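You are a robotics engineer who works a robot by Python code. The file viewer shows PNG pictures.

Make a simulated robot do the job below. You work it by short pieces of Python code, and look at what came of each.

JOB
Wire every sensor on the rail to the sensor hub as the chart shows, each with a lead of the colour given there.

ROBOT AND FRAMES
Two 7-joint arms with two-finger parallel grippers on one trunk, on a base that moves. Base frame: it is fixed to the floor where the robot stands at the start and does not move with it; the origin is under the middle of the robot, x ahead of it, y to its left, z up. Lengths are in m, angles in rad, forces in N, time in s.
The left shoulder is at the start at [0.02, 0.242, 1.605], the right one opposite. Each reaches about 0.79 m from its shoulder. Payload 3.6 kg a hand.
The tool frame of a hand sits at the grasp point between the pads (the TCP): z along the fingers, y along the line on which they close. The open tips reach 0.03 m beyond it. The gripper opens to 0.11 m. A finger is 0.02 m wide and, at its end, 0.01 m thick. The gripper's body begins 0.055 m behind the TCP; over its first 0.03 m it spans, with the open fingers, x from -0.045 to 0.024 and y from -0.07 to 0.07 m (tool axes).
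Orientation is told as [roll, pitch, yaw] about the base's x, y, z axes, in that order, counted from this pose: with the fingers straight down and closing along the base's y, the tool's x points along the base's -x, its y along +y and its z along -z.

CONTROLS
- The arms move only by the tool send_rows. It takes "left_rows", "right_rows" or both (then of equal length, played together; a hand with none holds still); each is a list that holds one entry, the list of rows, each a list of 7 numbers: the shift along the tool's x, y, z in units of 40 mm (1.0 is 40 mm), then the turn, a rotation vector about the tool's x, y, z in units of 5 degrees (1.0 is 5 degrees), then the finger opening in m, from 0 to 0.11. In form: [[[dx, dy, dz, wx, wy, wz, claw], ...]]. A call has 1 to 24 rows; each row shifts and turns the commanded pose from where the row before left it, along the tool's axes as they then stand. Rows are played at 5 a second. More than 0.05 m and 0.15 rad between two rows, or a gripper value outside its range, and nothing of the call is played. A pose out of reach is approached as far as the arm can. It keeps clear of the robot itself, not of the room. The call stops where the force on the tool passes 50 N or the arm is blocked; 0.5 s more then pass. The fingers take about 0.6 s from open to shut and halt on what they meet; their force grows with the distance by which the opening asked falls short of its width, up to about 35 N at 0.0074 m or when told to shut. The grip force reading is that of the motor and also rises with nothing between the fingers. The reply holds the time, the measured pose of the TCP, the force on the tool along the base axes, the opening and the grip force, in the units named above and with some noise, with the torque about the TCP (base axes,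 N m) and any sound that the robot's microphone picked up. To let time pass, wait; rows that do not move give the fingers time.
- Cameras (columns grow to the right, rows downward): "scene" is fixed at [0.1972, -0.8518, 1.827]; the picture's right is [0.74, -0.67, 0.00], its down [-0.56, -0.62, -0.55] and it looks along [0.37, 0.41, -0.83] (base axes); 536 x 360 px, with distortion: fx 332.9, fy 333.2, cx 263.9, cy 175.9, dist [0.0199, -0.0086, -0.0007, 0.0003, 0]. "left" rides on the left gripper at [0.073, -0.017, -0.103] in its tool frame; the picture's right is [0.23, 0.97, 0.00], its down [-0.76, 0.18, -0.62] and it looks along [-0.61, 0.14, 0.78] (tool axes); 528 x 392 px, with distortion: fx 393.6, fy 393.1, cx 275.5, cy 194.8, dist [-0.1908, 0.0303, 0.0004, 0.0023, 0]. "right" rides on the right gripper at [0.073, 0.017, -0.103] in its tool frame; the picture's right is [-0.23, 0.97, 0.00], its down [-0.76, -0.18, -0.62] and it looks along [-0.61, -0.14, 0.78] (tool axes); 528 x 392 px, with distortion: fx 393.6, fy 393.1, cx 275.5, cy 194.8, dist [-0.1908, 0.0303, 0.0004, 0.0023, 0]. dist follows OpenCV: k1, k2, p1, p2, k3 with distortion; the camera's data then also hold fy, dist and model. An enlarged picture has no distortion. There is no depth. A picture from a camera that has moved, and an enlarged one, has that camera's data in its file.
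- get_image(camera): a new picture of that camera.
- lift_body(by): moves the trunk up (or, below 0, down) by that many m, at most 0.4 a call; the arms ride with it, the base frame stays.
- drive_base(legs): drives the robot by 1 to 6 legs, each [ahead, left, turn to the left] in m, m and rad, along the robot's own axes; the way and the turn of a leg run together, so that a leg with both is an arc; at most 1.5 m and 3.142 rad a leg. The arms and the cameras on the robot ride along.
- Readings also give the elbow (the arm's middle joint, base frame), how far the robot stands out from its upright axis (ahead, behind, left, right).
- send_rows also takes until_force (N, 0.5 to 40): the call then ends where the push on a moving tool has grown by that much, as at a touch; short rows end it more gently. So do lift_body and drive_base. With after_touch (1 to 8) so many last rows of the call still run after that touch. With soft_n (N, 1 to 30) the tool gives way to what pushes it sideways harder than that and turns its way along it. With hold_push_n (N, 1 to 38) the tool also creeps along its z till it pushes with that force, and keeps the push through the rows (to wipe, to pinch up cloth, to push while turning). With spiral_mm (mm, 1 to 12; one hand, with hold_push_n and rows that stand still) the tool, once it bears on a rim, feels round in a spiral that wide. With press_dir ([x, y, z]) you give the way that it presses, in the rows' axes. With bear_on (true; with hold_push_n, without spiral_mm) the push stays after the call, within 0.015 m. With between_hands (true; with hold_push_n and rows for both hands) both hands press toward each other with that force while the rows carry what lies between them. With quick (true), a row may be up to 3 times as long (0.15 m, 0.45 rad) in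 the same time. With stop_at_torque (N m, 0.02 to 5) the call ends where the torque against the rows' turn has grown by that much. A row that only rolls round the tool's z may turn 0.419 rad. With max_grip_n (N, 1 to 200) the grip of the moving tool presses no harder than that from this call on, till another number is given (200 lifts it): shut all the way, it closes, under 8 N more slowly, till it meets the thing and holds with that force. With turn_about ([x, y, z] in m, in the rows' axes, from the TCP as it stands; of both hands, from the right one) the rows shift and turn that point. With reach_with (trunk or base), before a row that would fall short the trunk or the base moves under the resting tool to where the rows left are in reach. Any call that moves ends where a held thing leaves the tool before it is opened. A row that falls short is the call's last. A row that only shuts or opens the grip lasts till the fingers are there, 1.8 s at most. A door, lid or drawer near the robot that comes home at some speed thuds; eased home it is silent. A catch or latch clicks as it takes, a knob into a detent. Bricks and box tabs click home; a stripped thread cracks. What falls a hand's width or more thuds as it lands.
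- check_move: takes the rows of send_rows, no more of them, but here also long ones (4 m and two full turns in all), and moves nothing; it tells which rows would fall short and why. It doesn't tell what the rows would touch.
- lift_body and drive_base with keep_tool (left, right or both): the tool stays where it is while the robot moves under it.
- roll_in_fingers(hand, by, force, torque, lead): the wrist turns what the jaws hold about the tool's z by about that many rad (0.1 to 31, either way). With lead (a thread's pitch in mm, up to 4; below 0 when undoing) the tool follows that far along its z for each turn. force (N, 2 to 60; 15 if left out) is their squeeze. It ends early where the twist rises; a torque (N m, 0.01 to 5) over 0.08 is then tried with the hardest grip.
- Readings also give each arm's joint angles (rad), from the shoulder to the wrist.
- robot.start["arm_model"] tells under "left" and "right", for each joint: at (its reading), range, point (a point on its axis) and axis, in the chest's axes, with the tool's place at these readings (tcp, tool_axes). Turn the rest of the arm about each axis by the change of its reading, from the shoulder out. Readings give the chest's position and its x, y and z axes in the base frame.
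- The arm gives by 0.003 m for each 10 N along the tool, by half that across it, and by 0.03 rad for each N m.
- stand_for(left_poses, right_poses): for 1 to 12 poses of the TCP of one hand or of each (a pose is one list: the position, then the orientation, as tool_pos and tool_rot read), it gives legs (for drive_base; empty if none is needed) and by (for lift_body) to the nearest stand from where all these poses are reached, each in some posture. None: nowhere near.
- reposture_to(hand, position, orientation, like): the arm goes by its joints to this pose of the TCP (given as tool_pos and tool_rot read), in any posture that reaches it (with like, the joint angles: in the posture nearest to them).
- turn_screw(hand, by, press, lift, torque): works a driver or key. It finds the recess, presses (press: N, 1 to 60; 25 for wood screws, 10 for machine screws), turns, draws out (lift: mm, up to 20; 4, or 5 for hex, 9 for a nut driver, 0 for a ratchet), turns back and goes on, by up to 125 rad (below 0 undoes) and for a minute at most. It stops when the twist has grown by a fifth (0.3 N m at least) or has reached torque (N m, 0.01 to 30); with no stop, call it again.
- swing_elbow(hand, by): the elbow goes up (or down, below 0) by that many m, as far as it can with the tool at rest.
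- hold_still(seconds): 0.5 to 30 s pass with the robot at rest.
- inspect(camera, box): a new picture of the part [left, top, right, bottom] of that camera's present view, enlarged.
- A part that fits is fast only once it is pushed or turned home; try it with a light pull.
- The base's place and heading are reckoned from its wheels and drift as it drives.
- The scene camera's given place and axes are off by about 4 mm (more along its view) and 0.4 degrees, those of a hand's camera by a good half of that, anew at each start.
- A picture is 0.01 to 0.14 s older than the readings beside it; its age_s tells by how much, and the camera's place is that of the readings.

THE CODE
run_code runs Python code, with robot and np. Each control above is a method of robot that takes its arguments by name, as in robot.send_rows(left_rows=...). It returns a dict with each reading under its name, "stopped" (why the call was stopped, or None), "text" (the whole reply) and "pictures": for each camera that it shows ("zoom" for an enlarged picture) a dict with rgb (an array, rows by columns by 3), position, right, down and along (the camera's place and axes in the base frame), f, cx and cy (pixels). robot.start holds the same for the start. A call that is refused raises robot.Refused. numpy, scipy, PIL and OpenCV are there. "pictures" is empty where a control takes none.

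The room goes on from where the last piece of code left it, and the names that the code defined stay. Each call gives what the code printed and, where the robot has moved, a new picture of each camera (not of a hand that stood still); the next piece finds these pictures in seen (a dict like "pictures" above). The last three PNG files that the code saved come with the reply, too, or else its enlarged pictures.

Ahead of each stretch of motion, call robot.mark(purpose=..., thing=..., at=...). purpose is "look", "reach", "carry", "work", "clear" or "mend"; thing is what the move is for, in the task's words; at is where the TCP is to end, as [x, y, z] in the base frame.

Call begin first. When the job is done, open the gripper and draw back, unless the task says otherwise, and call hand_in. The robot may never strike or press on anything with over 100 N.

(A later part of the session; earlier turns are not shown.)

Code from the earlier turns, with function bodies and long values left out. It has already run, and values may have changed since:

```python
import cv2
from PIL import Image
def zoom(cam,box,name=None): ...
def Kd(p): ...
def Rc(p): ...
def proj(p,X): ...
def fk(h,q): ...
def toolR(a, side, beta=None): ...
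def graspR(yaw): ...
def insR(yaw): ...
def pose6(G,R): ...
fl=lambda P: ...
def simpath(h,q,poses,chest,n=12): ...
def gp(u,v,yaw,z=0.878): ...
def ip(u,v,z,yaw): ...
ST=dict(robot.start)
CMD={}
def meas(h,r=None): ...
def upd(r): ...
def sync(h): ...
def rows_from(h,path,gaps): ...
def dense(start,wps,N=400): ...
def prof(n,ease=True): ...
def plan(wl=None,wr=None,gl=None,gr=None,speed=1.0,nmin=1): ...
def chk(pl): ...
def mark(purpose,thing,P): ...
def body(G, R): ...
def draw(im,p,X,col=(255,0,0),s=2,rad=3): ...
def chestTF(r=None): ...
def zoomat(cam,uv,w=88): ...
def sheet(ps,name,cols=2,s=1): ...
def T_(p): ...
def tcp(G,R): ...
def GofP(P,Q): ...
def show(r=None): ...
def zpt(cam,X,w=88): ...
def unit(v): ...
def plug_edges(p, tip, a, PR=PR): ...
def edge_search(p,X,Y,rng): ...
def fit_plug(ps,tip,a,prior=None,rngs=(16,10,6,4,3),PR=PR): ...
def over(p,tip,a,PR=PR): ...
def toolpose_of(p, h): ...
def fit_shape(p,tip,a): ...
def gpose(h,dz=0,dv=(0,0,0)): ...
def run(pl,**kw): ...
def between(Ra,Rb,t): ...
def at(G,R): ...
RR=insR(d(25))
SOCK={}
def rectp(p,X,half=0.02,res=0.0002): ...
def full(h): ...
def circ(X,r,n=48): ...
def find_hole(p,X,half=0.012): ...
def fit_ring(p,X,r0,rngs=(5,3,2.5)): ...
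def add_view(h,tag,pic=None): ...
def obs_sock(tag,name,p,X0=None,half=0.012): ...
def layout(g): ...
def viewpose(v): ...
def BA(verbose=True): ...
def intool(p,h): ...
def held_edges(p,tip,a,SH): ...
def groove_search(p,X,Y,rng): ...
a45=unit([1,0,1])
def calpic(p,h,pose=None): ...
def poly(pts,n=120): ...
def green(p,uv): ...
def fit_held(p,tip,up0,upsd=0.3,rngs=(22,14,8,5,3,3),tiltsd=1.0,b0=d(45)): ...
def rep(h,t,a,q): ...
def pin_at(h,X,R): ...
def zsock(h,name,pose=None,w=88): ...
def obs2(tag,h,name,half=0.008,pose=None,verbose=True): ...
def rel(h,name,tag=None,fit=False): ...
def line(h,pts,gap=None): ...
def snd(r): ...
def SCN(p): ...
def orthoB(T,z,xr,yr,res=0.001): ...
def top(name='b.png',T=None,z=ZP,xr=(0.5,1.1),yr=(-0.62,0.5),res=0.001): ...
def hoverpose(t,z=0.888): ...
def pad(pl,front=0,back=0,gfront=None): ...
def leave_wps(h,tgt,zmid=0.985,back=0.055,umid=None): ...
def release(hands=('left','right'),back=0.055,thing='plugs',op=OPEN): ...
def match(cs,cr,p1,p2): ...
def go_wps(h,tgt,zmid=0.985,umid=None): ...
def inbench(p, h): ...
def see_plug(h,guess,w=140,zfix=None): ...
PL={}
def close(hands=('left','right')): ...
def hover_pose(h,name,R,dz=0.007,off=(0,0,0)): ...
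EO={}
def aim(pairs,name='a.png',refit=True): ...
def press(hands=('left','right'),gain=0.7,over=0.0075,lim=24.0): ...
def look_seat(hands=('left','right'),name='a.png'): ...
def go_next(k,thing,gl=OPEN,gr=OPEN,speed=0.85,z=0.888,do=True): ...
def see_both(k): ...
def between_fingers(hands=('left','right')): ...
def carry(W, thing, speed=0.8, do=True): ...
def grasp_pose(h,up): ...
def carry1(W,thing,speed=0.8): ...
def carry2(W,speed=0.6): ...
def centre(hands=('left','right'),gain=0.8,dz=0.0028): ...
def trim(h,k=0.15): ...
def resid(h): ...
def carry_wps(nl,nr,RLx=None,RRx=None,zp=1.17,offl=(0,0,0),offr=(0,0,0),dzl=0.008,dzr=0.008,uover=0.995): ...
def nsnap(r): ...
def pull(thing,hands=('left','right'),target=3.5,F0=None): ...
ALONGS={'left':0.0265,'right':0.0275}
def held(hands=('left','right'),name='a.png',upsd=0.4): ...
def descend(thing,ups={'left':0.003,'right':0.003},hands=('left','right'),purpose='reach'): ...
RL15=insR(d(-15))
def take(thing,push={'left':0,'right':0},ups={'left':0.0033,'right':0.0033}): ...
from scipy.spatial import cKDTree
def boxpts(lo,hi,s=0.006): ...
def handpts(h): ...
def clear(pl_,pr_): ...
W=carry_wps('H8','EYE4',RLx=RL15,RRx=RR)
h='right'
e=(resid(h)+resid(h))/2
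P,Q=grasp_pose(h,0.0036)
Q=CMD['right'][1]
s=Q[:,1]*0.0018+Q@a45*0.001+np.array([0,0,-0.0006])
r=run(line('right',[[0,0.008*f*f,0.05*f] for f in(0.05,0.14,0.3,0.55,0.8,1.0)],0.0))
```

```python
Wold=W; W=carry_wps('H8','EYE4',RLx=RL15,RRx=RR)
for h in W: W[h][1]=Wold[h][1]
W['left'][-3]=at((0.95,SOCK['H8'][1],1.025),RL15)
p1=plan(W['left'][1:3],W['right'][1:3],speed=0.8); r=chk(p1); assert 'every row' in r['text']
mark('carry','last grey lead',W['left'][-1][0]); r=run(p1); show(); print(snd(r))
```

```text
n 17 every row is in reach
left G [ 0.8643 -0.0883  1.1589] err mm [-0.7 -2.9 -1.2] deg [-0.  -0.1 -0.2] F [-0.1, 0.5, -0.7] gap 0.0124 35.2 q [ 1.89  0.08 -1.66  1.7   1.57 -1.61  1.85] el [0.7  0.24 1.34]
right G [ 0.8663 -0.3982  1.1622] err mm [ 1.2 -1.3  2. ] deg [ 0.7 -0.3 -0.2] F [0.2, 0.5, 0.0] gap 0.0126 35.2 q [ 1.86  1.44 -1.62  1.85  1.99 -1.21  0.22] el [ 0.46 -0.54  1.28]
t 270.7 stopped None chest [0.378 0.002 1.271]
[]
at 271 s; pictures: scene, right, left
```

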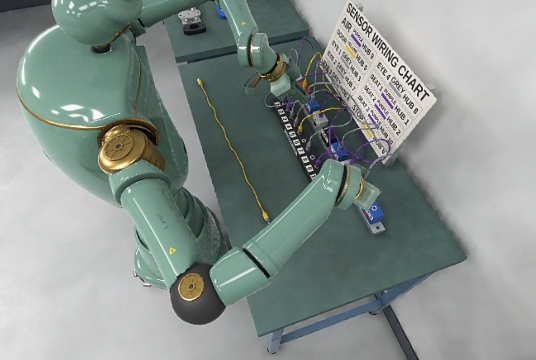

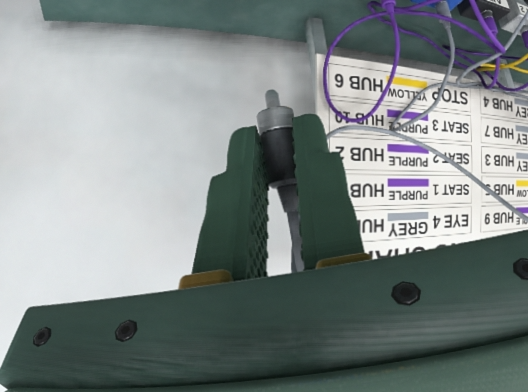

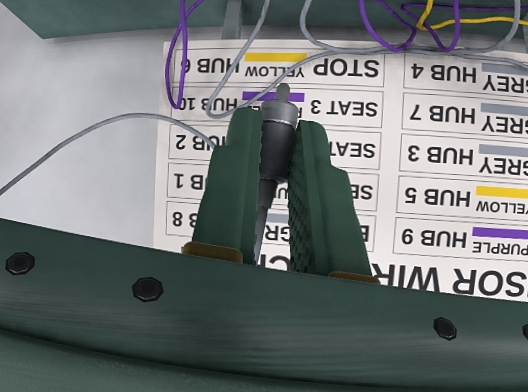

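```python
ok=carry2(W,0.7)
if ok: aim([('left','H8'),('right','EYE4')])
```

```text
n 18 every row is in reach
left G [ 0.9144 -0.1125  0.9158] err mm [ 1.1 -1.6 -1.1] deg [ 0.2 -0.4  0.1] F [-0.4, -0.1, 1.3] gap 0.0124 35.0 q [ 1.38 -0.09 -1.89  1.26  0.86 -1.23  1.89] el [0.69 0.19 1.17]
right G [ 0.9974 -0.3697  0.957 ] err mm [1.3 1.1 3.7] deg [ 0.5 -0.6  0.2] F [0.4, -0.2, -0.7] gap 0.0126 34.8 q [ 1.34  0.99 -1.6   1.25  1.9  -0.53 -0.22] el [ 0.58 -0.49  1.2 ]
t 274.7 stopped None chest [0.381 0.003 1.264]
[]
left tip [15.22  0.1  44.08] beta 45.35 -0.2 q 0.52 along 27.78 up 1.88
left H8 socket - pin mm [-1.81  1.95 -6.97] q 0.86 0.88 | by readings [-1.7  1.3 -6.5] | by cmd [ 0.  0. -8.]
right tip [15.49 -0.09 44.51] beta 45.04 -0.11 q 0.48 along 28.28 up 1.77
right EYE4 socket - pin mm [ -1.84  -1.76 -12.27] q 0.88 0.92 | by readings [ -2.   -1.4 -11.8] | by cmd [-0. -0. -8.]
at 275 s; pictures: scene, right, left, a.png
```

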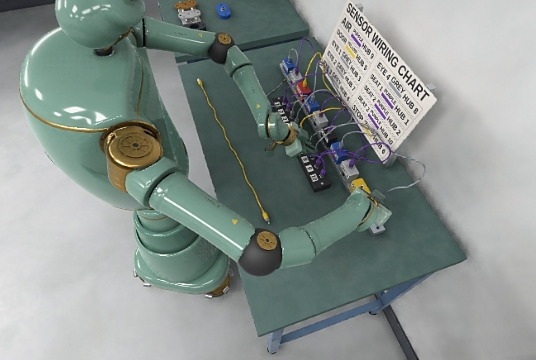

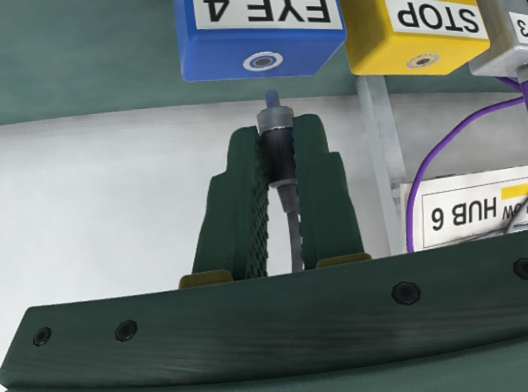

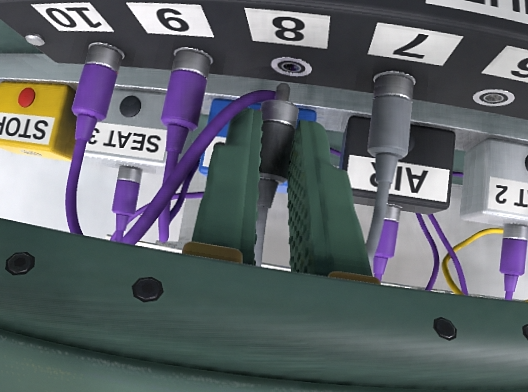

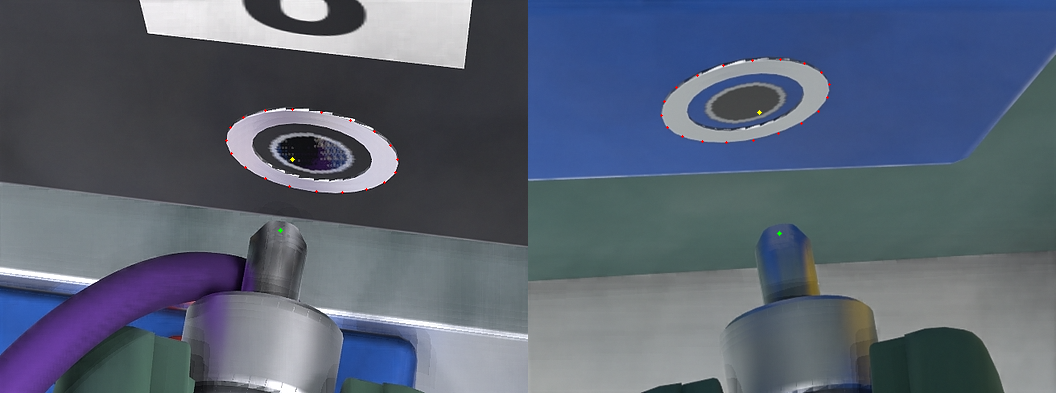

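```python
z1=zoom('left',[100,40,400,262]); z2=zoom('scene',[280,110,370,190]); z3=zoom('right',[380,0,528,270])
Image.fromarray(z1['rgb']).resize((1056,784)).save('a.png'); Image.fromarray(z2['rgb']).resize((z2['rgb'].shape[1]*2,z2['rgb'].shape[0]*2)).save('b.png')
print(ST['left_wrist_force'])
```

```text
[-0.4, -0.1, 1.3]
at 275 s; pictures: a.png, b.png
```

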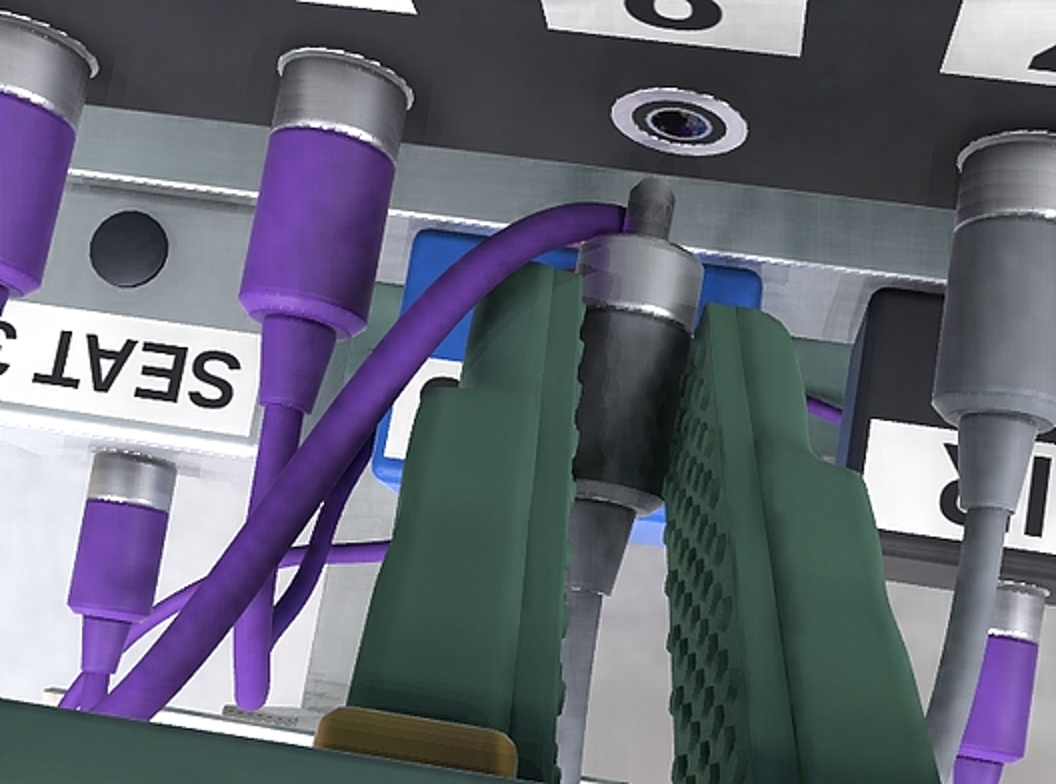

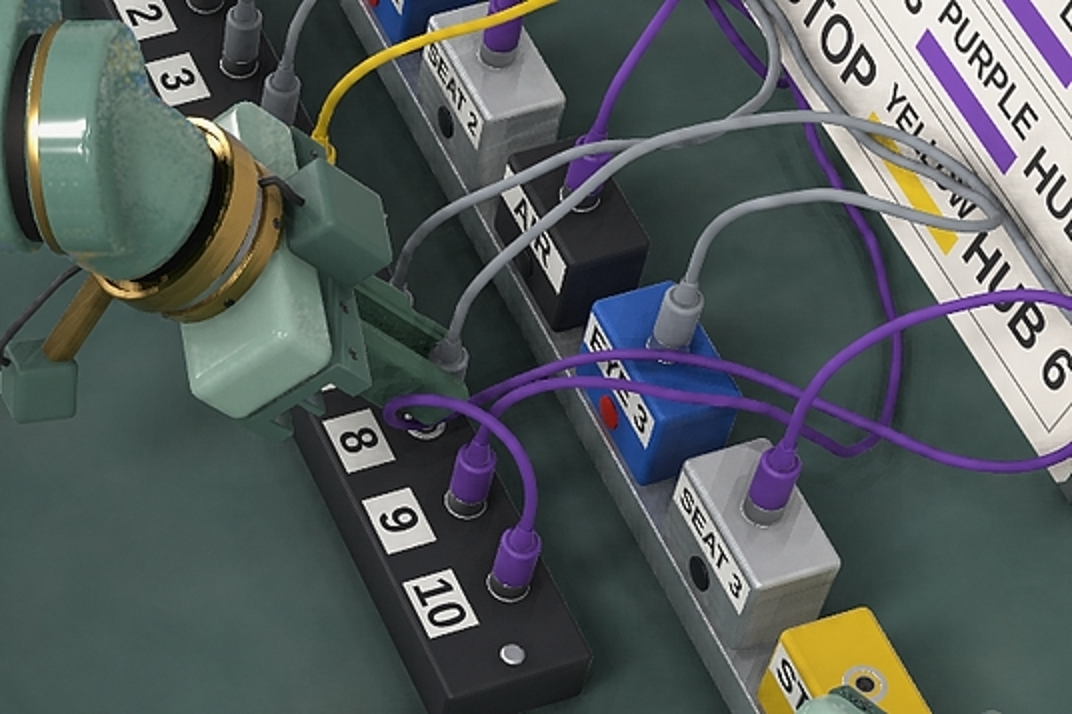

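```python
zs=zoom('scene',[296,140,336,167]); pS=SCN(T_(zs)) if 'T_' in globals() else None
zl=zoom('left',[170,50,330,169]); pLc=inbench(T_(zl),'left')
Image.fromarray(zs['rgb']).resize((zs['rgb'].shape[1]*2,zs['rgb'].shape[0]*2),Image.BICUBIC).save('b.png'); Image.fromarray(zl['rgb']).resize((1056,784),Image.BICUBIC).save('a.png'); print(zs['rgb'].shape,zl['rgb'].shape)
print(proj(pS,SOCK['H8'])*2,proj(pS,SOCK['H9'])*2,proj(pLc,SOCK['H8'])*2)
```

```text
(357, 536, 3) (393, 528, 3)
[[439.3397 455.0721]] [[561.2873 690.3038]] [[771.4222 126.2872]]
at 275 s; pictures: b.png, a.png
```

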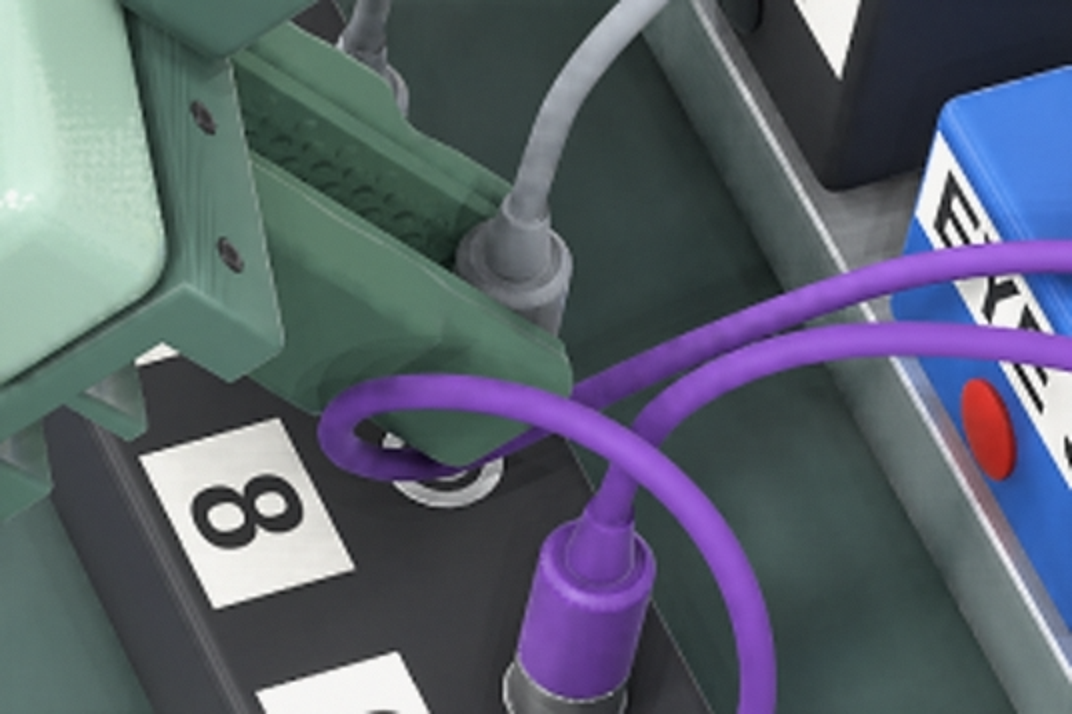

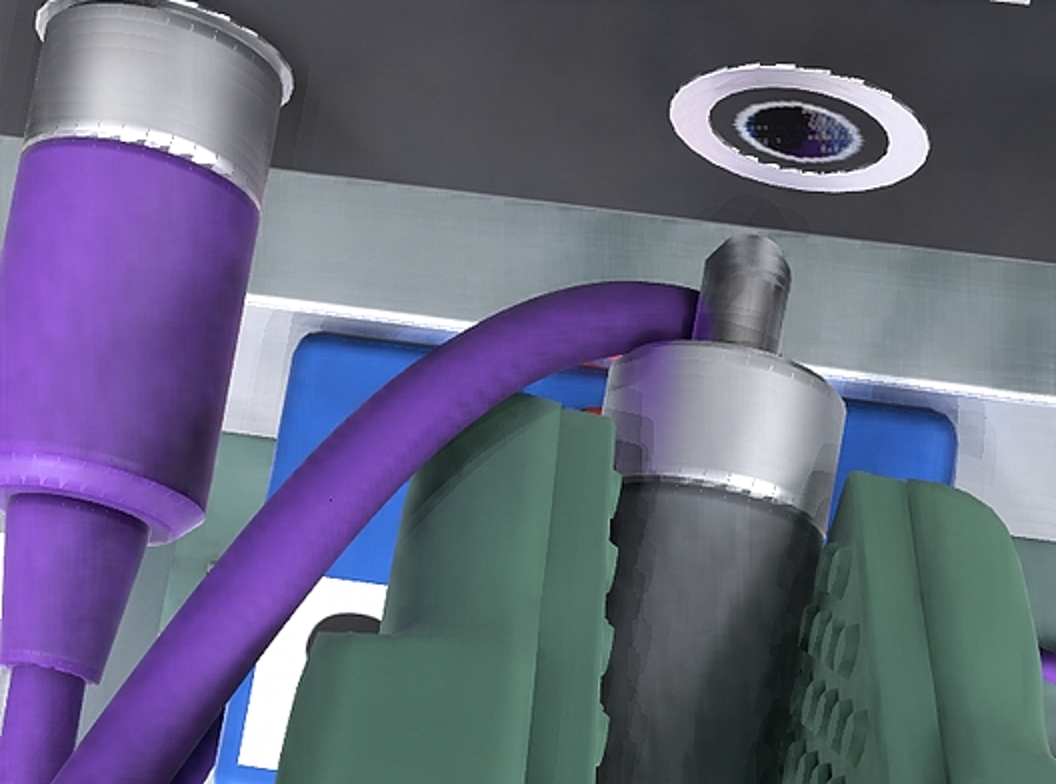

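```python
from scipy.interpolate import splprep,splev
cl=np.array([(110,760),(210,630),(310,505),(410,415),(500,352),(580,318),(640,310),(695,318)])/2.
cs=np.array([(757,700),(752,620),(715,530),(650,460),(570,415),(480,393),(400,392),(352,408),(335,432),(348,455),(390,466),(440,466),(490,452),(540,422),(600,388),(700,345),(800,308),(900,277),(1000,258),(1070,255)])/2.
tck,_=splprep(cs.T,s=0); S2=np.array(splev(np.linspace(0,1,1500),tck)).T
def rayof(p,uv):
    K,dd=Kd(p); v=np.array([(uv[0]-K[0,2])/K[0,0],(uv[1]-K[1,2])/K[1,1],1.]); return unit(Rc(p)@v)
# shift hand picture so that the socket matches
dS=np.array(EO['left'])-np.array([0,0,-0.008]); print(dS)
pin=SOCK['H8']-EO['left']
for uv in cl:
    ts=np.linspace(0.08,0.22,700); X=pLc['position']-dS+ts[:,None]*rayof(pLc,uv); U=proj(pS,X)+np.array([4,4.]); dist=cKDTree(S2).query(U)[0]
    idx=[i for i in range(1,len(ts)-1) if dist[i]<dist[i-1] and dist[i]<=dist[i+1] and dist[i]<8]
    print(uv*2,[(np.round((X[i]-pin)*1000,1).tolist(),round(dist[i],1)) for i in idx])
```

```text
[-0.0018  0.0019  0.001 ]
[110. 760.] [([-34.2, -20.7, 43.3], np.float64(0.4)), ([-15.5, -27.8, 40.1], np.float64(0.1)), ([5.2, -35.7, 36.5], np.float64(0.3))]
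[210. 630.] [([-31.5, -18.1, 35.9], np.float64(0.3)), ([-16.7, -23.3, 32.4], np.float64(0.2)), ([11.0, -32.9, 25.9], np.float64(0.0))]
[310. 505.] [([-26.6, -16.0, 27.7], np.float64(0.2)), ([-26.3, -16.1, 27.6], np.float64(0.0)), ([-25.9, -16.2, 27.5], np.float64(0.2)), ([-25.5, -16.3, 27.3], np.float64(0.3)), ([-25.0, -16.5, 27.2], np.float64(0.3)), ([-24.6, -16.6, 27.1], np.float64(0.3)), ([-24.2, -16.7, 27.0], np.float64(0.2)), ([-23.9, -16.9, 26.9], np.float64(0.1)), ([-23.5, -17.0, 26.7], np.float64(0.0)), ([-23.1, -17.1, 26.6], np.float64(0.1)), ([-22.8, -17.2, 26.5], np.float64(0.2)), ([16.6, -29.6, 14.9], np.float64(0.1))]
[410. 415.] [([-23.0, -12.8, 21.1], np.float64(0.7)), ([-22.6, -12.9, 21.0], np.float64(0.7)), ([-22.2, -13.0, 20.9], np.float64(0.8)), ([20.7, -25.0, 6.3], np.float64(0.2))]
[500. 352.] [([-22.7, -8.8, 17.1], np.float64(0.1)), ([-20.3, -9.4, 16.2], np.float64(1.1)), ([-17.0, -10.2, 14.9], np.float64(0.2)), ([-16.7, -10.3, 14.8], np.float64(0.1)), ([-16.3, -10.3, 14.7], np.float64(0.1)), ([-15.9, -10.4, 14.5], np.float64(0.2)), ([23.4, -20.1, -0.2], np.float64(0.2))]
[580. 318.] [([-22.9, -4.9, 14.8], np.float64(0.3)), ([-7.0, -8.3, 8.5], np.float64(0.1)), ([24.4, -15.0, -3.8], np.float64(0.2))]
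[640. 310.] [([-22.3, -2.0, 13.7], np.float64(0.0)), ([-1.1, -5.9, 5.2], np.float64(0.2)), ([23.5, -10.6, -4.6], np.float64(0.1))]
[695. 318.] [([-20.2, 0.6, 13.0], np.float64(0.3)), ([4.6, -3.4, 3.0], np.float64(0.1)), ([20.6, -6.1, -3.3], np.float64(0.1))]
at 275 s; pictures: none, as the robot has not moved
```

```python
P,Q=CMD['left']; tgt=(P+[-0.05,0.012,0.06],Q)
pl=pad(plan([(P+[-0.02,0.007,0.015],Q),tgt],None,speed=0.6,nmin=6),back=1); r=chk(pl); assert 'every row' in r['text']
mark('mend','purple cable caught under the grey plug',tgt[0]); r=run(pl,until_force=None) if False else run(pl); show(); print(snd(r))
z2=zoom('scene',[280,110,370,190]); Image.fromarray(z2['rgb']).resize((z2['rgb'].shape[1]*2,z2['rgb'].shape[0]*2)).save('b.png')
```

```text
n 7 every row is in reach
left G [ 0.8641 -0.1017  0.9758] err mm [ 0.8 -2.8 -1.1] deg [ 0.2 -0.4  0.1] F [0.8, -0.6, -0.9] gap 0.0124 35.0 q [ 1.47  0.01 -1.82  1.62  1.   -1.53  2.07] el [0.71 0.22 1.2 ]
right G [ 0.9982 -0.3695  0.9568] err mm [2.1 1.4 3.5] deg [ 0.5 -0.6  0.2] F [0.6, -1.0, -0.5] gap 0.0126 35.1 q [ 1.34  0.98 -1.6   1.25  1.9  -0.53 -0.22] el [ 0.58 -0.48  1.2 ]
t 276.3 stopped None chest [0.382 0.003 1.264]
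[]
at 276 s; pictures: scene, left, b.png
```

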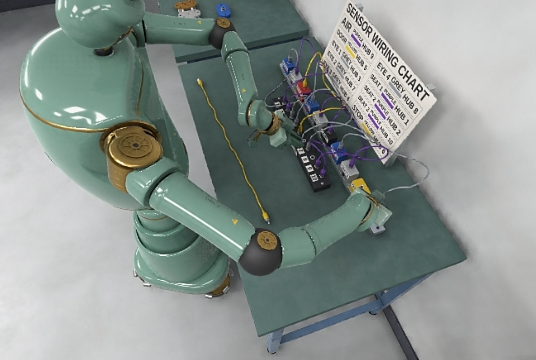

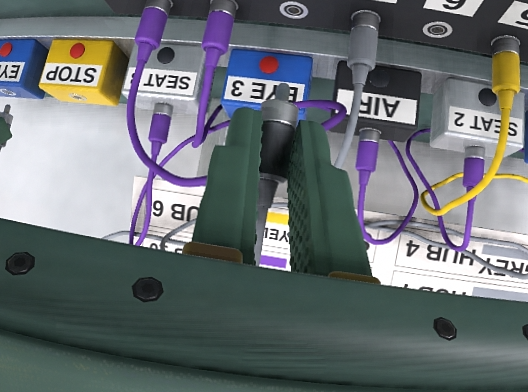

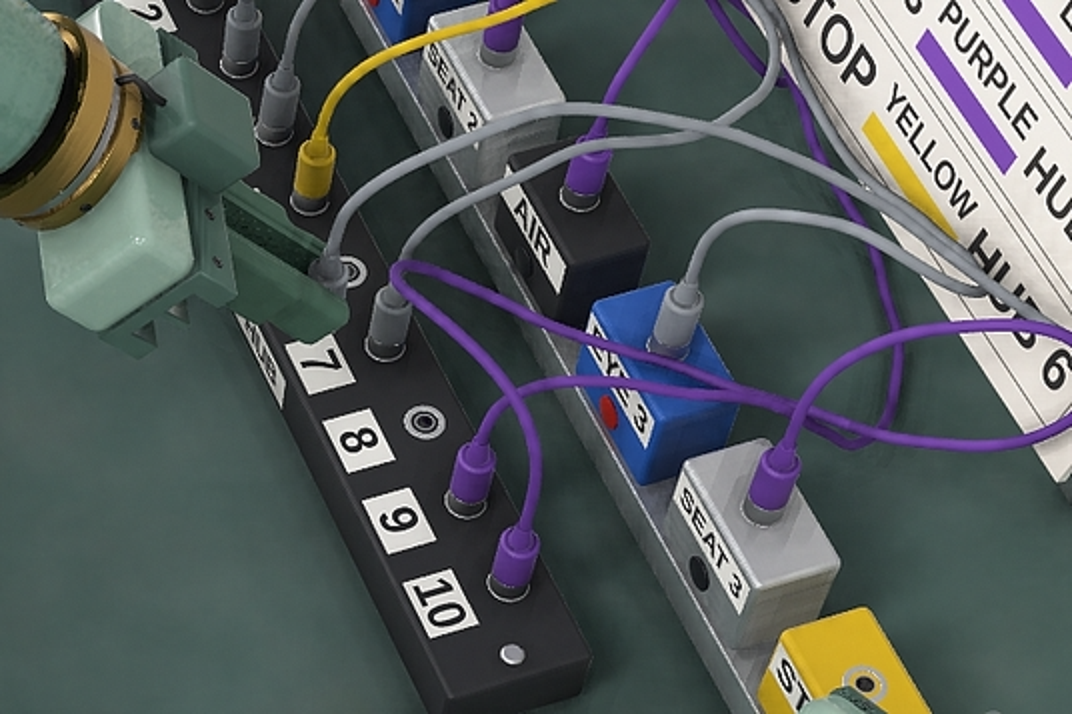

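```python
pS=SCN(T_(z2)); fl=full('left'); pLf=inbench(fl,'left')
zl=zoom('left',[110,20,390,228]); pLc=inbench(T_(zl),'left'); Image.fromarray(zl['rgb']).resize((1056,784),Image.BICUBIC).save('a.png')
cs=np.array([(530,520),(533,460),(518,405),(480,355),(440,318),(408,292),(397,275),(405,266),(430,272),(480,296),(540,322),(600,347),(660,368),(740,395)])/2.
tck,_=splprep(cs.T,s=0); S2=np.array(splev(np.linspace(0,1,1500),tck)).T
print(proj(pS,SOCK['H8'])*2)
def tri(p,uvs,sc=1.):
    for uv in uvs:
        uv=np.array(uv,float)/sc; K,dd=Kd(p); un=cv2.undistortPoints(uv.reshape(1,1,2),K,np.array(dd,float)).ravel(); ray=unit(Rc(p)@np.r_[un,1])
        ts=np.linspace(0.1,0.32,900); X=p['position']+ts[:,None]*ray; dist=cKDTree(S2).query(proj(pS,X))[0]
        idx=[i for i in range(1,len(ts)-1) if dist[i]==dist[max(0,i-25):i+25].min() and dist[i]<8]
        print(uv*sc,[(np.round(X[i],3).tolist(),round(float(dist[i]),1)) for i in idx])
import cv2
tri(pLf,[(134,90),(133,130),(148,163),(175,180),(203,181),(328,128),(343,115),(335,105),(305,104)])
```

```text
[[423.6372 421.352 ]]
[134.  90.] [([0.911, -0.189, 0.939], 0.1)]
[133. 130.] [([0.909, -0.183, 0.963], 0.1)]
[148. 163.] [([0.903, -0.167, 0.98], 0.1)]
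[175. 180.] [([0.894, -0.147, 0.988], 0.1), ([0.942, -0.166, 0.982], 0.1)]
[203. 181.] [([0.888, -0.131, 0.988], 0.1), ([0.92, -0.141, 0.983], 0.1)]
[328. 128.] [([0.91, -0.079, 0.948], 4.9)]
[343. 115.] [([0.914, -0.073, 0.939], 4.8)]
[335. 105.] [([0.908, -0.078, 0.936], 0.1), ([0.922, -0.078, 0.931], 0.1)]
[305. 104.] [([0.909, -0.093, 0.938], 0.1), ([0.942, -0.095, 0.925], 0.0)]
at 276 s; pictures: a.png
```

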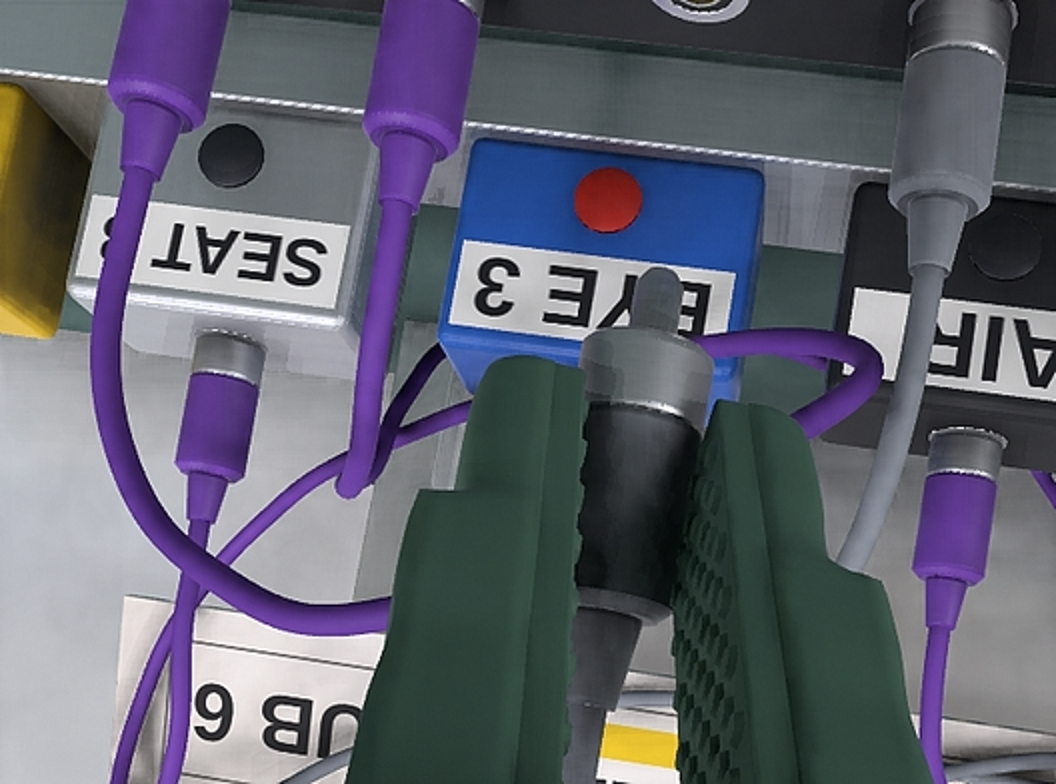

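```python
Ph,Q=W['left'][-1]; Ph=Ph+np.array([0.5*EO['left'][0],0.5*EO['left'][1],-0.001]); P0=CMD['left'][0]
wl=[(Ph+[-0.052,0.004,0.022],Q),(Ph+[-0.035,0.001,0.005],Q),(Ph+[-0.008,0,0.001],Q)]
pl=plan(wl,None,speed=0.5); P1=wl[-1][0]
pl['left']=(pl['left'][0]+[(P1+(Ph-P1)*f,Q) for f in(0.5,0.85,1,1)],pl['left'][1]+[0.0]*4); n=len(pl['left'][0])
e=EO['right']; c=np.array([0.65*e[0],0.65*e[1],0]); z=e[2]+0.004
pl.update(line('right',[(c+[0,0,z])*f for f in np.clip((np.arange(n)-(n-8))/6,0,1)]))
r=chk(pl); assert 'every row' in r['text']
mark('carry','last grey lead',Ph); r=run(pl); show(); print(snd(r)); aim([('left','H8'),('right','EYE4')],refit=False)
z2=zoom('scene',[290,130,350,180]); Image.fromarray(z2['rgb']).resize((z2['rgb'].shape[1]*2,z2['rgb'].shape[0]*2)).save('b.png')
```

```text
n 10 every row is in reach
left G [ 0.9122 -0.1135  0.9139] err mm [-0.2 -3.6 -2. ] deg [ 0.2 -0.4  0.1] F [-0.2, 0.2, -0.1] gap 0.0124 35.4 q [ 1.38 -0.09 -1.89  1.27  0.86 -1.23  1.9 ] el [0.69 0.19 1.17]
right G [ 0.9969 -0.3709  0.9474] err mm [2.1 1.1 2.4] deg [ 0.5 -0.5  0.2] F [-0.4, 0.0, -0.2] gap 0.0126 35.0 q [ 1.32  0.98 -1.59  1.23  1.91 -0.52 -0.25] el [ 0.58 -0.48  1.2 ]
t 278.6 stopped None chest [0.381 0.003 1.264]
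[]
left H8 socket - pin mm [-0.05  1.52 -6.41] q 0.86 0.91 | by readings [ 1.2  1.9 -5.6] | by cmd [ 0.9 -1.  -7. ]
right EYE4 socket - pin mm [-0.41  0.43 -3.51] q 0.88 0.86 | by readings [-1.1 -0.1 -2.3] | by cmd [1.2 1.1 0.3]
at 279 s; pictures: scene, right, left, a.png, b.png
```

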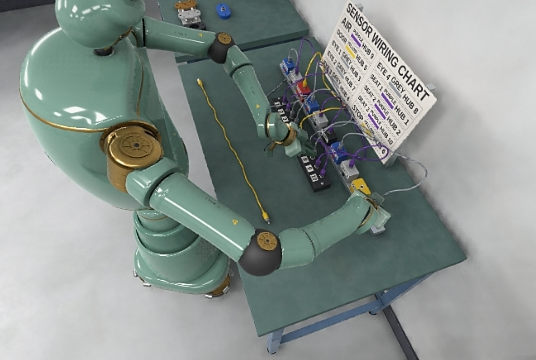

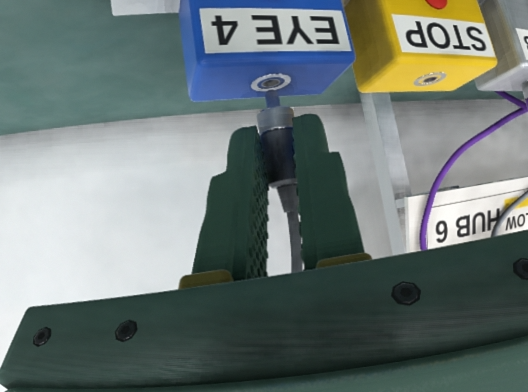

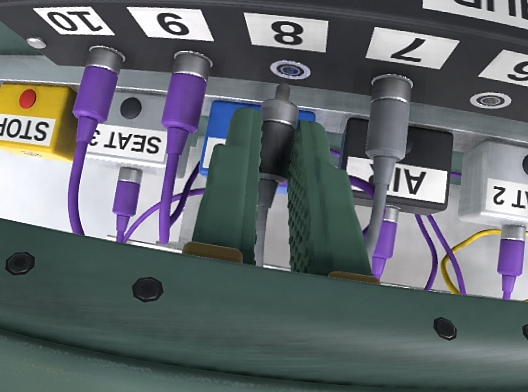

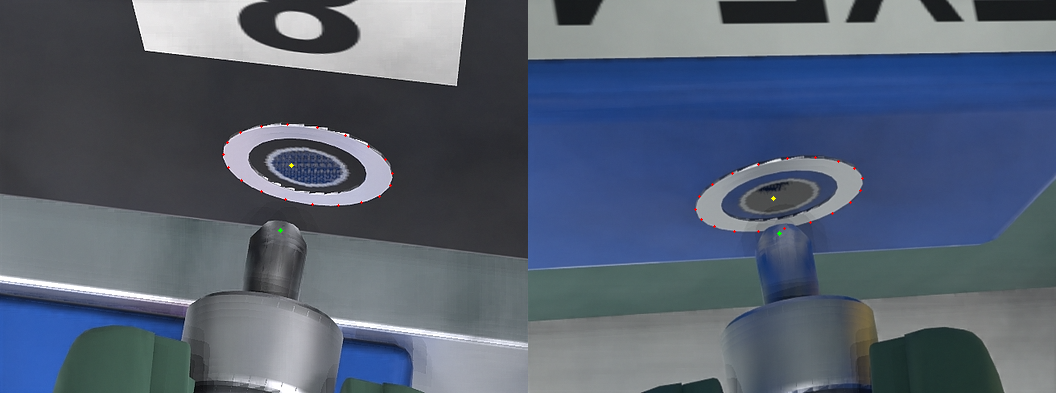

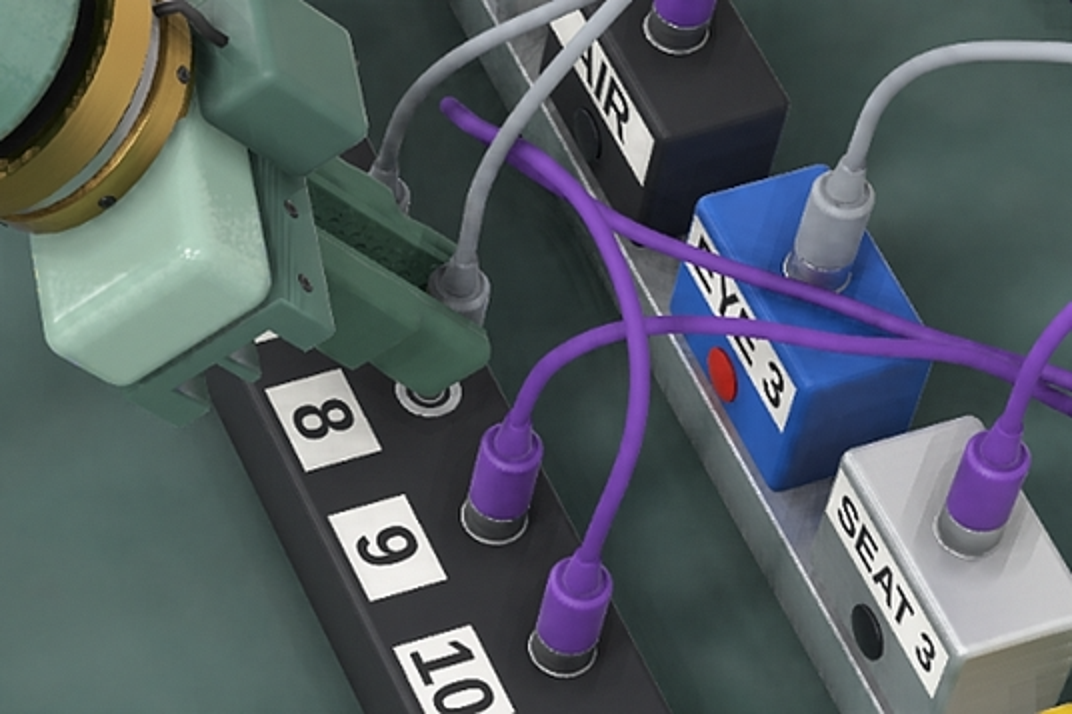

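```python
mark('work','grey lead into H8 and EYE 4',CMD['left'][0]+[0,0,EO['left'][2]-0.0089])
r=press(gain=0.7,over=0.0072); print(nsnap(r)); look_seat()
```

```text
left G [ 0.9108 -0.1103  0.9   ] err mm [-1.6 -1.5  6.4] deg [ 0.1 -1.   0. ] F [0.3, 2.7, 15.5] gap 0.0124 35.1 q [ 1.35 -0.1  -1.92  1.22  0.81 -1.19  1.92] el [0.69 0.18 1.16]
right G [ 0.9946 -0.3715  0.9365] err mm [-0.2  0.2 10.8] deg [ 0.6 -1.3  0. ] F [-4.0, -0.9, 13.4] gap 0.0126 35.5 q [ 1.27  0.96 -1.57  1.2   1.92 -0.48 -0.3 ] el [ 0.58 -0.48  1.19]
t 281.3 stopped None chest [0.379 0.005 1.264]
['heard: snap, snap']
2
at 281 s; pictures: scene, right, left, a.png
```

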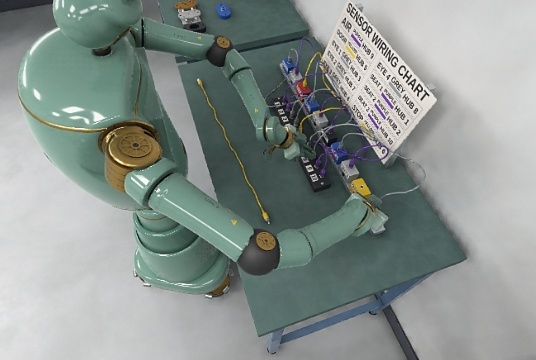

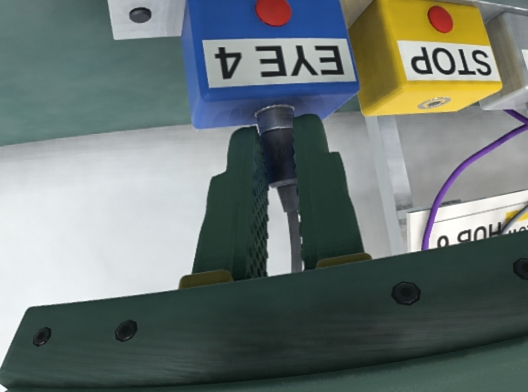

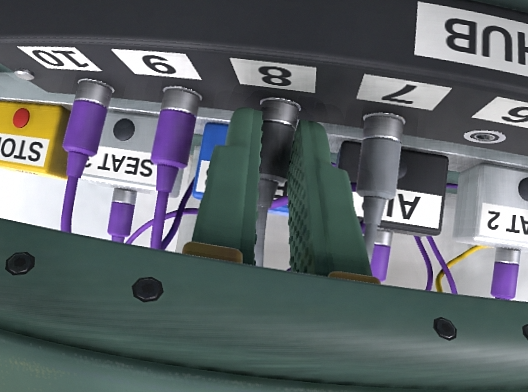

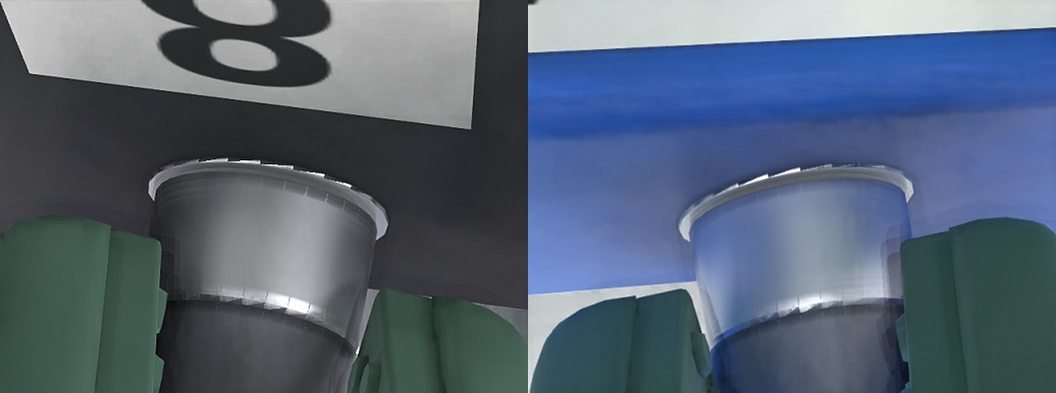

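```python
def pull(thing,hands=('left','right'),target=2.5,K={'left':2200,'right':1700}):
    z0={h:meas(h)[0][2] for h in hands}; F={h:ST[h+'_wrist_force'][2] for h in hands}; todo=list(hands)
    for k in range(2):
        pl={}
        for h in todo: dz=(F[h]+target)/K[h]; pl.update(line(h,[[0,0,dz*f] for f in(0.55,0.9,1,1,1)]))
        mark('work','light pull on '+thing,pl[todo[0]][0][-1][0]); r=run(pl); ok=True
        for h in hands:
            F[h]=r[h+'_mean force'][2]; rise=(meas(h)[0][2]-z0[h])*1000; print(h,'pull',r[h+'_mean force'],'rise mm',round(rise,1)); ok&=rise<2.5
        todo=[h for h in hands if F[h]>-1.0]
        if not todo or not ok: break
    ok=ok and not todo; print(snd(r),'holds',ok); return ok
ok=pull('grey plugs in H8 and EYE 4'); look_seat()
```

```text
left pull [-2.08, -0.95, -3.67] rise mm 2.0
right pull [-1.91, -0.23, -0.23] rise mm 0.1
left pull [-2.43, -0.45, -5.66] rise mm 2.0
right pull [-2.86, -0.5, -2.63] rise mm 0.2
[] holds True
at 284 s; pictures: scene, a.png
```

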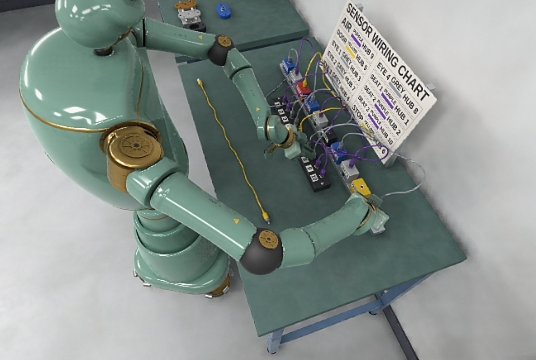

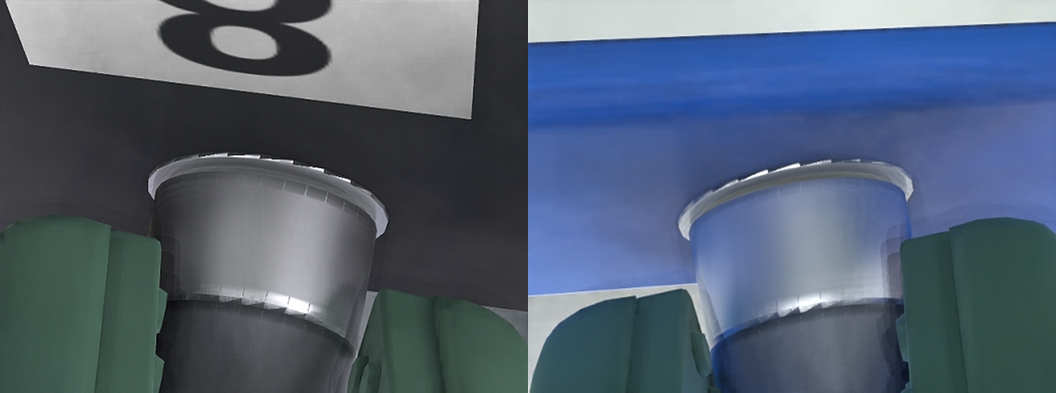

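```python
r=release(thing='grey plugs in H8 and EYE 4',op=0.0225,back=0.06)
sheet([zoom('left',[150,0,420,200]),zoom('right',[150,0,420,200])],'a.png')
pl=go_next(8,'last yellow lead',gl=0.026,gr=0.026,do=False)
for h in pl: print(h,[tuple(float(x) for x in GofP(*p).round(3)) for p in pl[h][0][::2]])
```

```text
left G [ 0.8705 -0.0988  0.944 ] err mm [-0.9 -0.9  0. ] deg [-0.  -0.3  0. ] F [-0.1, -0.2, -0.3] gap 0.0224 0.0 q [ 1.42  0.01 -1.86  1.55  0.91 -1.45  2.05] el [0.7  0.22 1.18]
right G [ 0.9564 -0.3886  0.9785] err mm [ 0.3  1.1 -0. ] deg [ 0.6 -0.4 -0.1] F [0.0, 0.2, -0.1] gap 0.0225 0.2 q [ 1.39  1.15 -1.64  1.45  1.84 -0.53 -0.13] el [ 0.55 -0.51  1.22]
t 286.7 stopped None chest [0.38  0.003 1.265]
[]
n 20 every row is in reach
left [(0.862, -0.08, 0.952), (0.832, -0.017, 0.975), (0.803, 0.046, 0.981), (0.776, 0.108, 0.983), (0.749, 0.171, 0.985), (0.721, 0.235, 0.985), (0.69, 0.305, 0.978), (0.659, 0.373, 0.959), (0.636, 0.422, 0.924), (0.636, 0.424, 0.888)]
right [(0.943, -0.385, 0.987), (0.9, -0.37, 1.011), (0.867, -0.355, 1.011), (0.839, -0.34, 1.005), (0.814, -0.325, 0.997), (0.787, -0.31, 0.988), (0.752, -0.292, 0.976), (0.708, -0.272, 0.955), (0.684, -0.261, 0.923), (0.683, -0.261, 0.888)]
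at 287 s; pictures: scene, right, left, a.png
```

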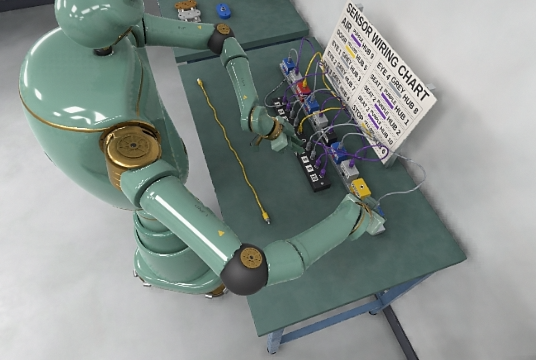

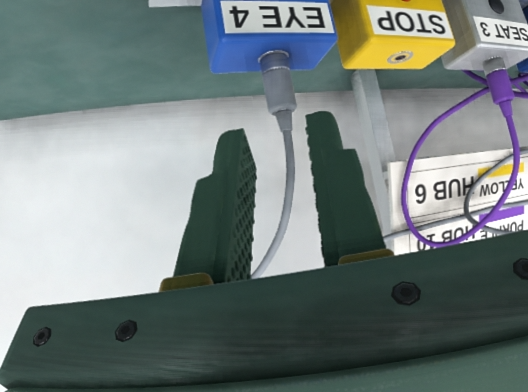

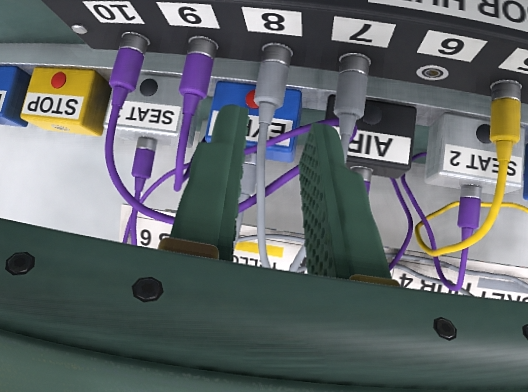

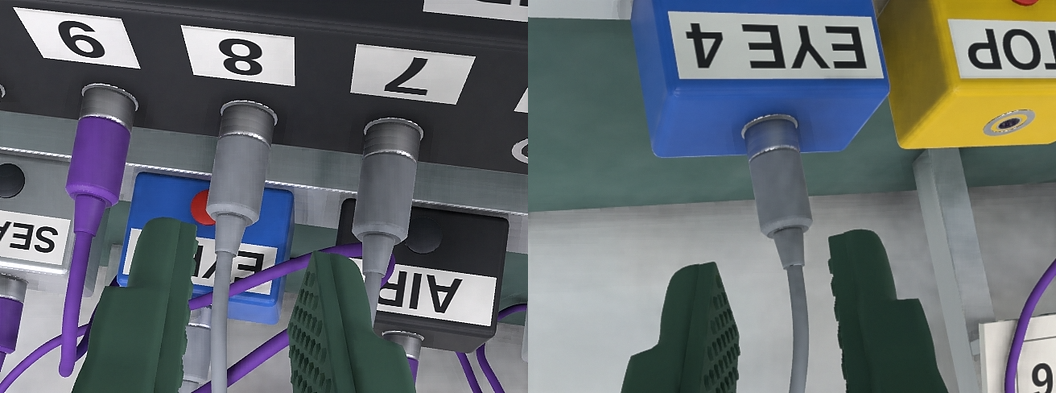

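```python
pl=go_next(8,'last yellow lead',gl=0.026,gr=0.026)
```

```text
n 20 every row is in reach
left G [0.636  0.4216 0.89  ] err mm [ 0.2 -2.1  2. ] deg [ 0.2 -0.1  0.2] F [0.0, 0.8, 0.0] gap 0.0255 0.0 q [ 1.47  1.04 -2.21  2.19  1.68 -2.26  0.7 ] el [0.57 0.5  1.21]
right G [ 0.6855 -0.258   0.8897] err mm [2.1 2.7 1.6] deg [-0.2 -0.3  0.3] F [-0.1, 0.6, 0.1] gap 0.0266 0.0 q [ 1.61  0.38 -2.3   2.01  1.97 -2.12  0.85] el [ 0.69 -0.33  1.23]
t 290.9 stopped None chest [0.38  0.004 1.265]
[]
left tip [0.6333 0.4495 0.8571] yaw 93.8 [0.97]
right tip [ 0.6811 -0.288   0.8561] yaw -86.4 [0.94]
at 291 s; pictures: scene, right, left, a.png
```

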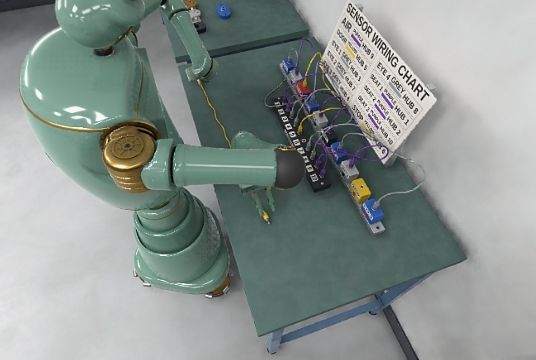

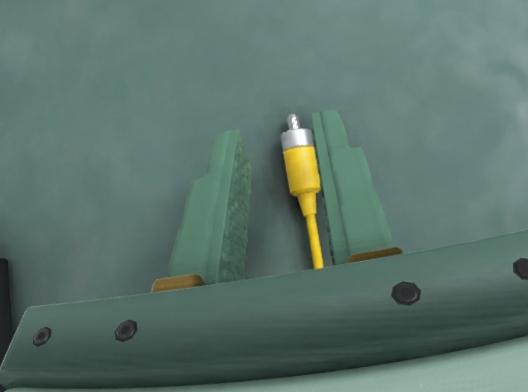

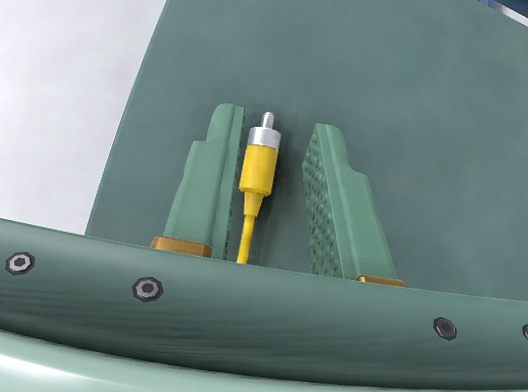

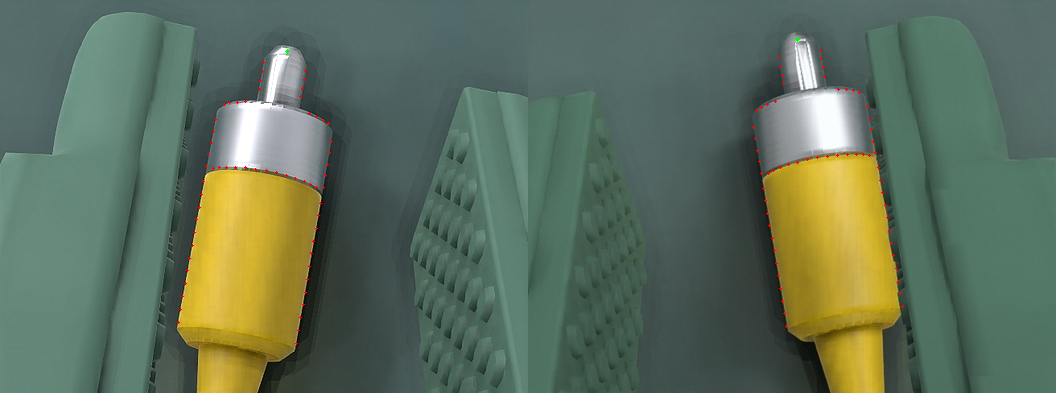

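```python
ok=take('last yellow lead',ups={'left':0.003,'right':0.0028}); print(ok)
```

```text
left G [0.6337 0.4207 0.8557] err mm [-1.3 -1.8  1.1] deg [ 0.3 -0.1  0. ] F [2.4, 2.0, 10.5] gap 0.0252 0.2 q [ 1.37  0.98 -2.2   2.1   1.57 -2.18  0.68] el [0.58 0.49 1.19]
right G [ 0.683  -0.2584  0.8559] err mm [2.3 2.4 2. ] deg [-0.3 -0.2  0.2] F [-1.3, -0.4, 7.8] gap 0.0266 0.5 q [ 1.51  0.36 -2.31  1.92  1.9  -2.09  0.83] el [ 0.69 -0.33  1.2 ]
t 293.1 stopped None chest [0.38  0.004 1.265]
{'left': [2.37, 1.79, 9.46], 'right': [-1.1, -0.74, 8.32]}
left tip [15.23  0.22 43.83] beta 45.04 -0.38 q [1.0] along 27.62 up 2.06
right tip [14.26  0.98 43.85] beta 45.03 -0.14 q [0.97] along 26.95 up 1.37
[(0.0127, 35.0), (0.0124, 35.1)]
left tip [16.04 -0.16 43.79] beta 46.0 -0.33 q 0.9 along 28.17 up 2.67
right tip [14.58 -0.19 43.72] beta 45.2 -0.07 q 0.8 along 27.08 up 1.69
True
at 294 s; pictures: scene, right, left, a.png, b.png
```

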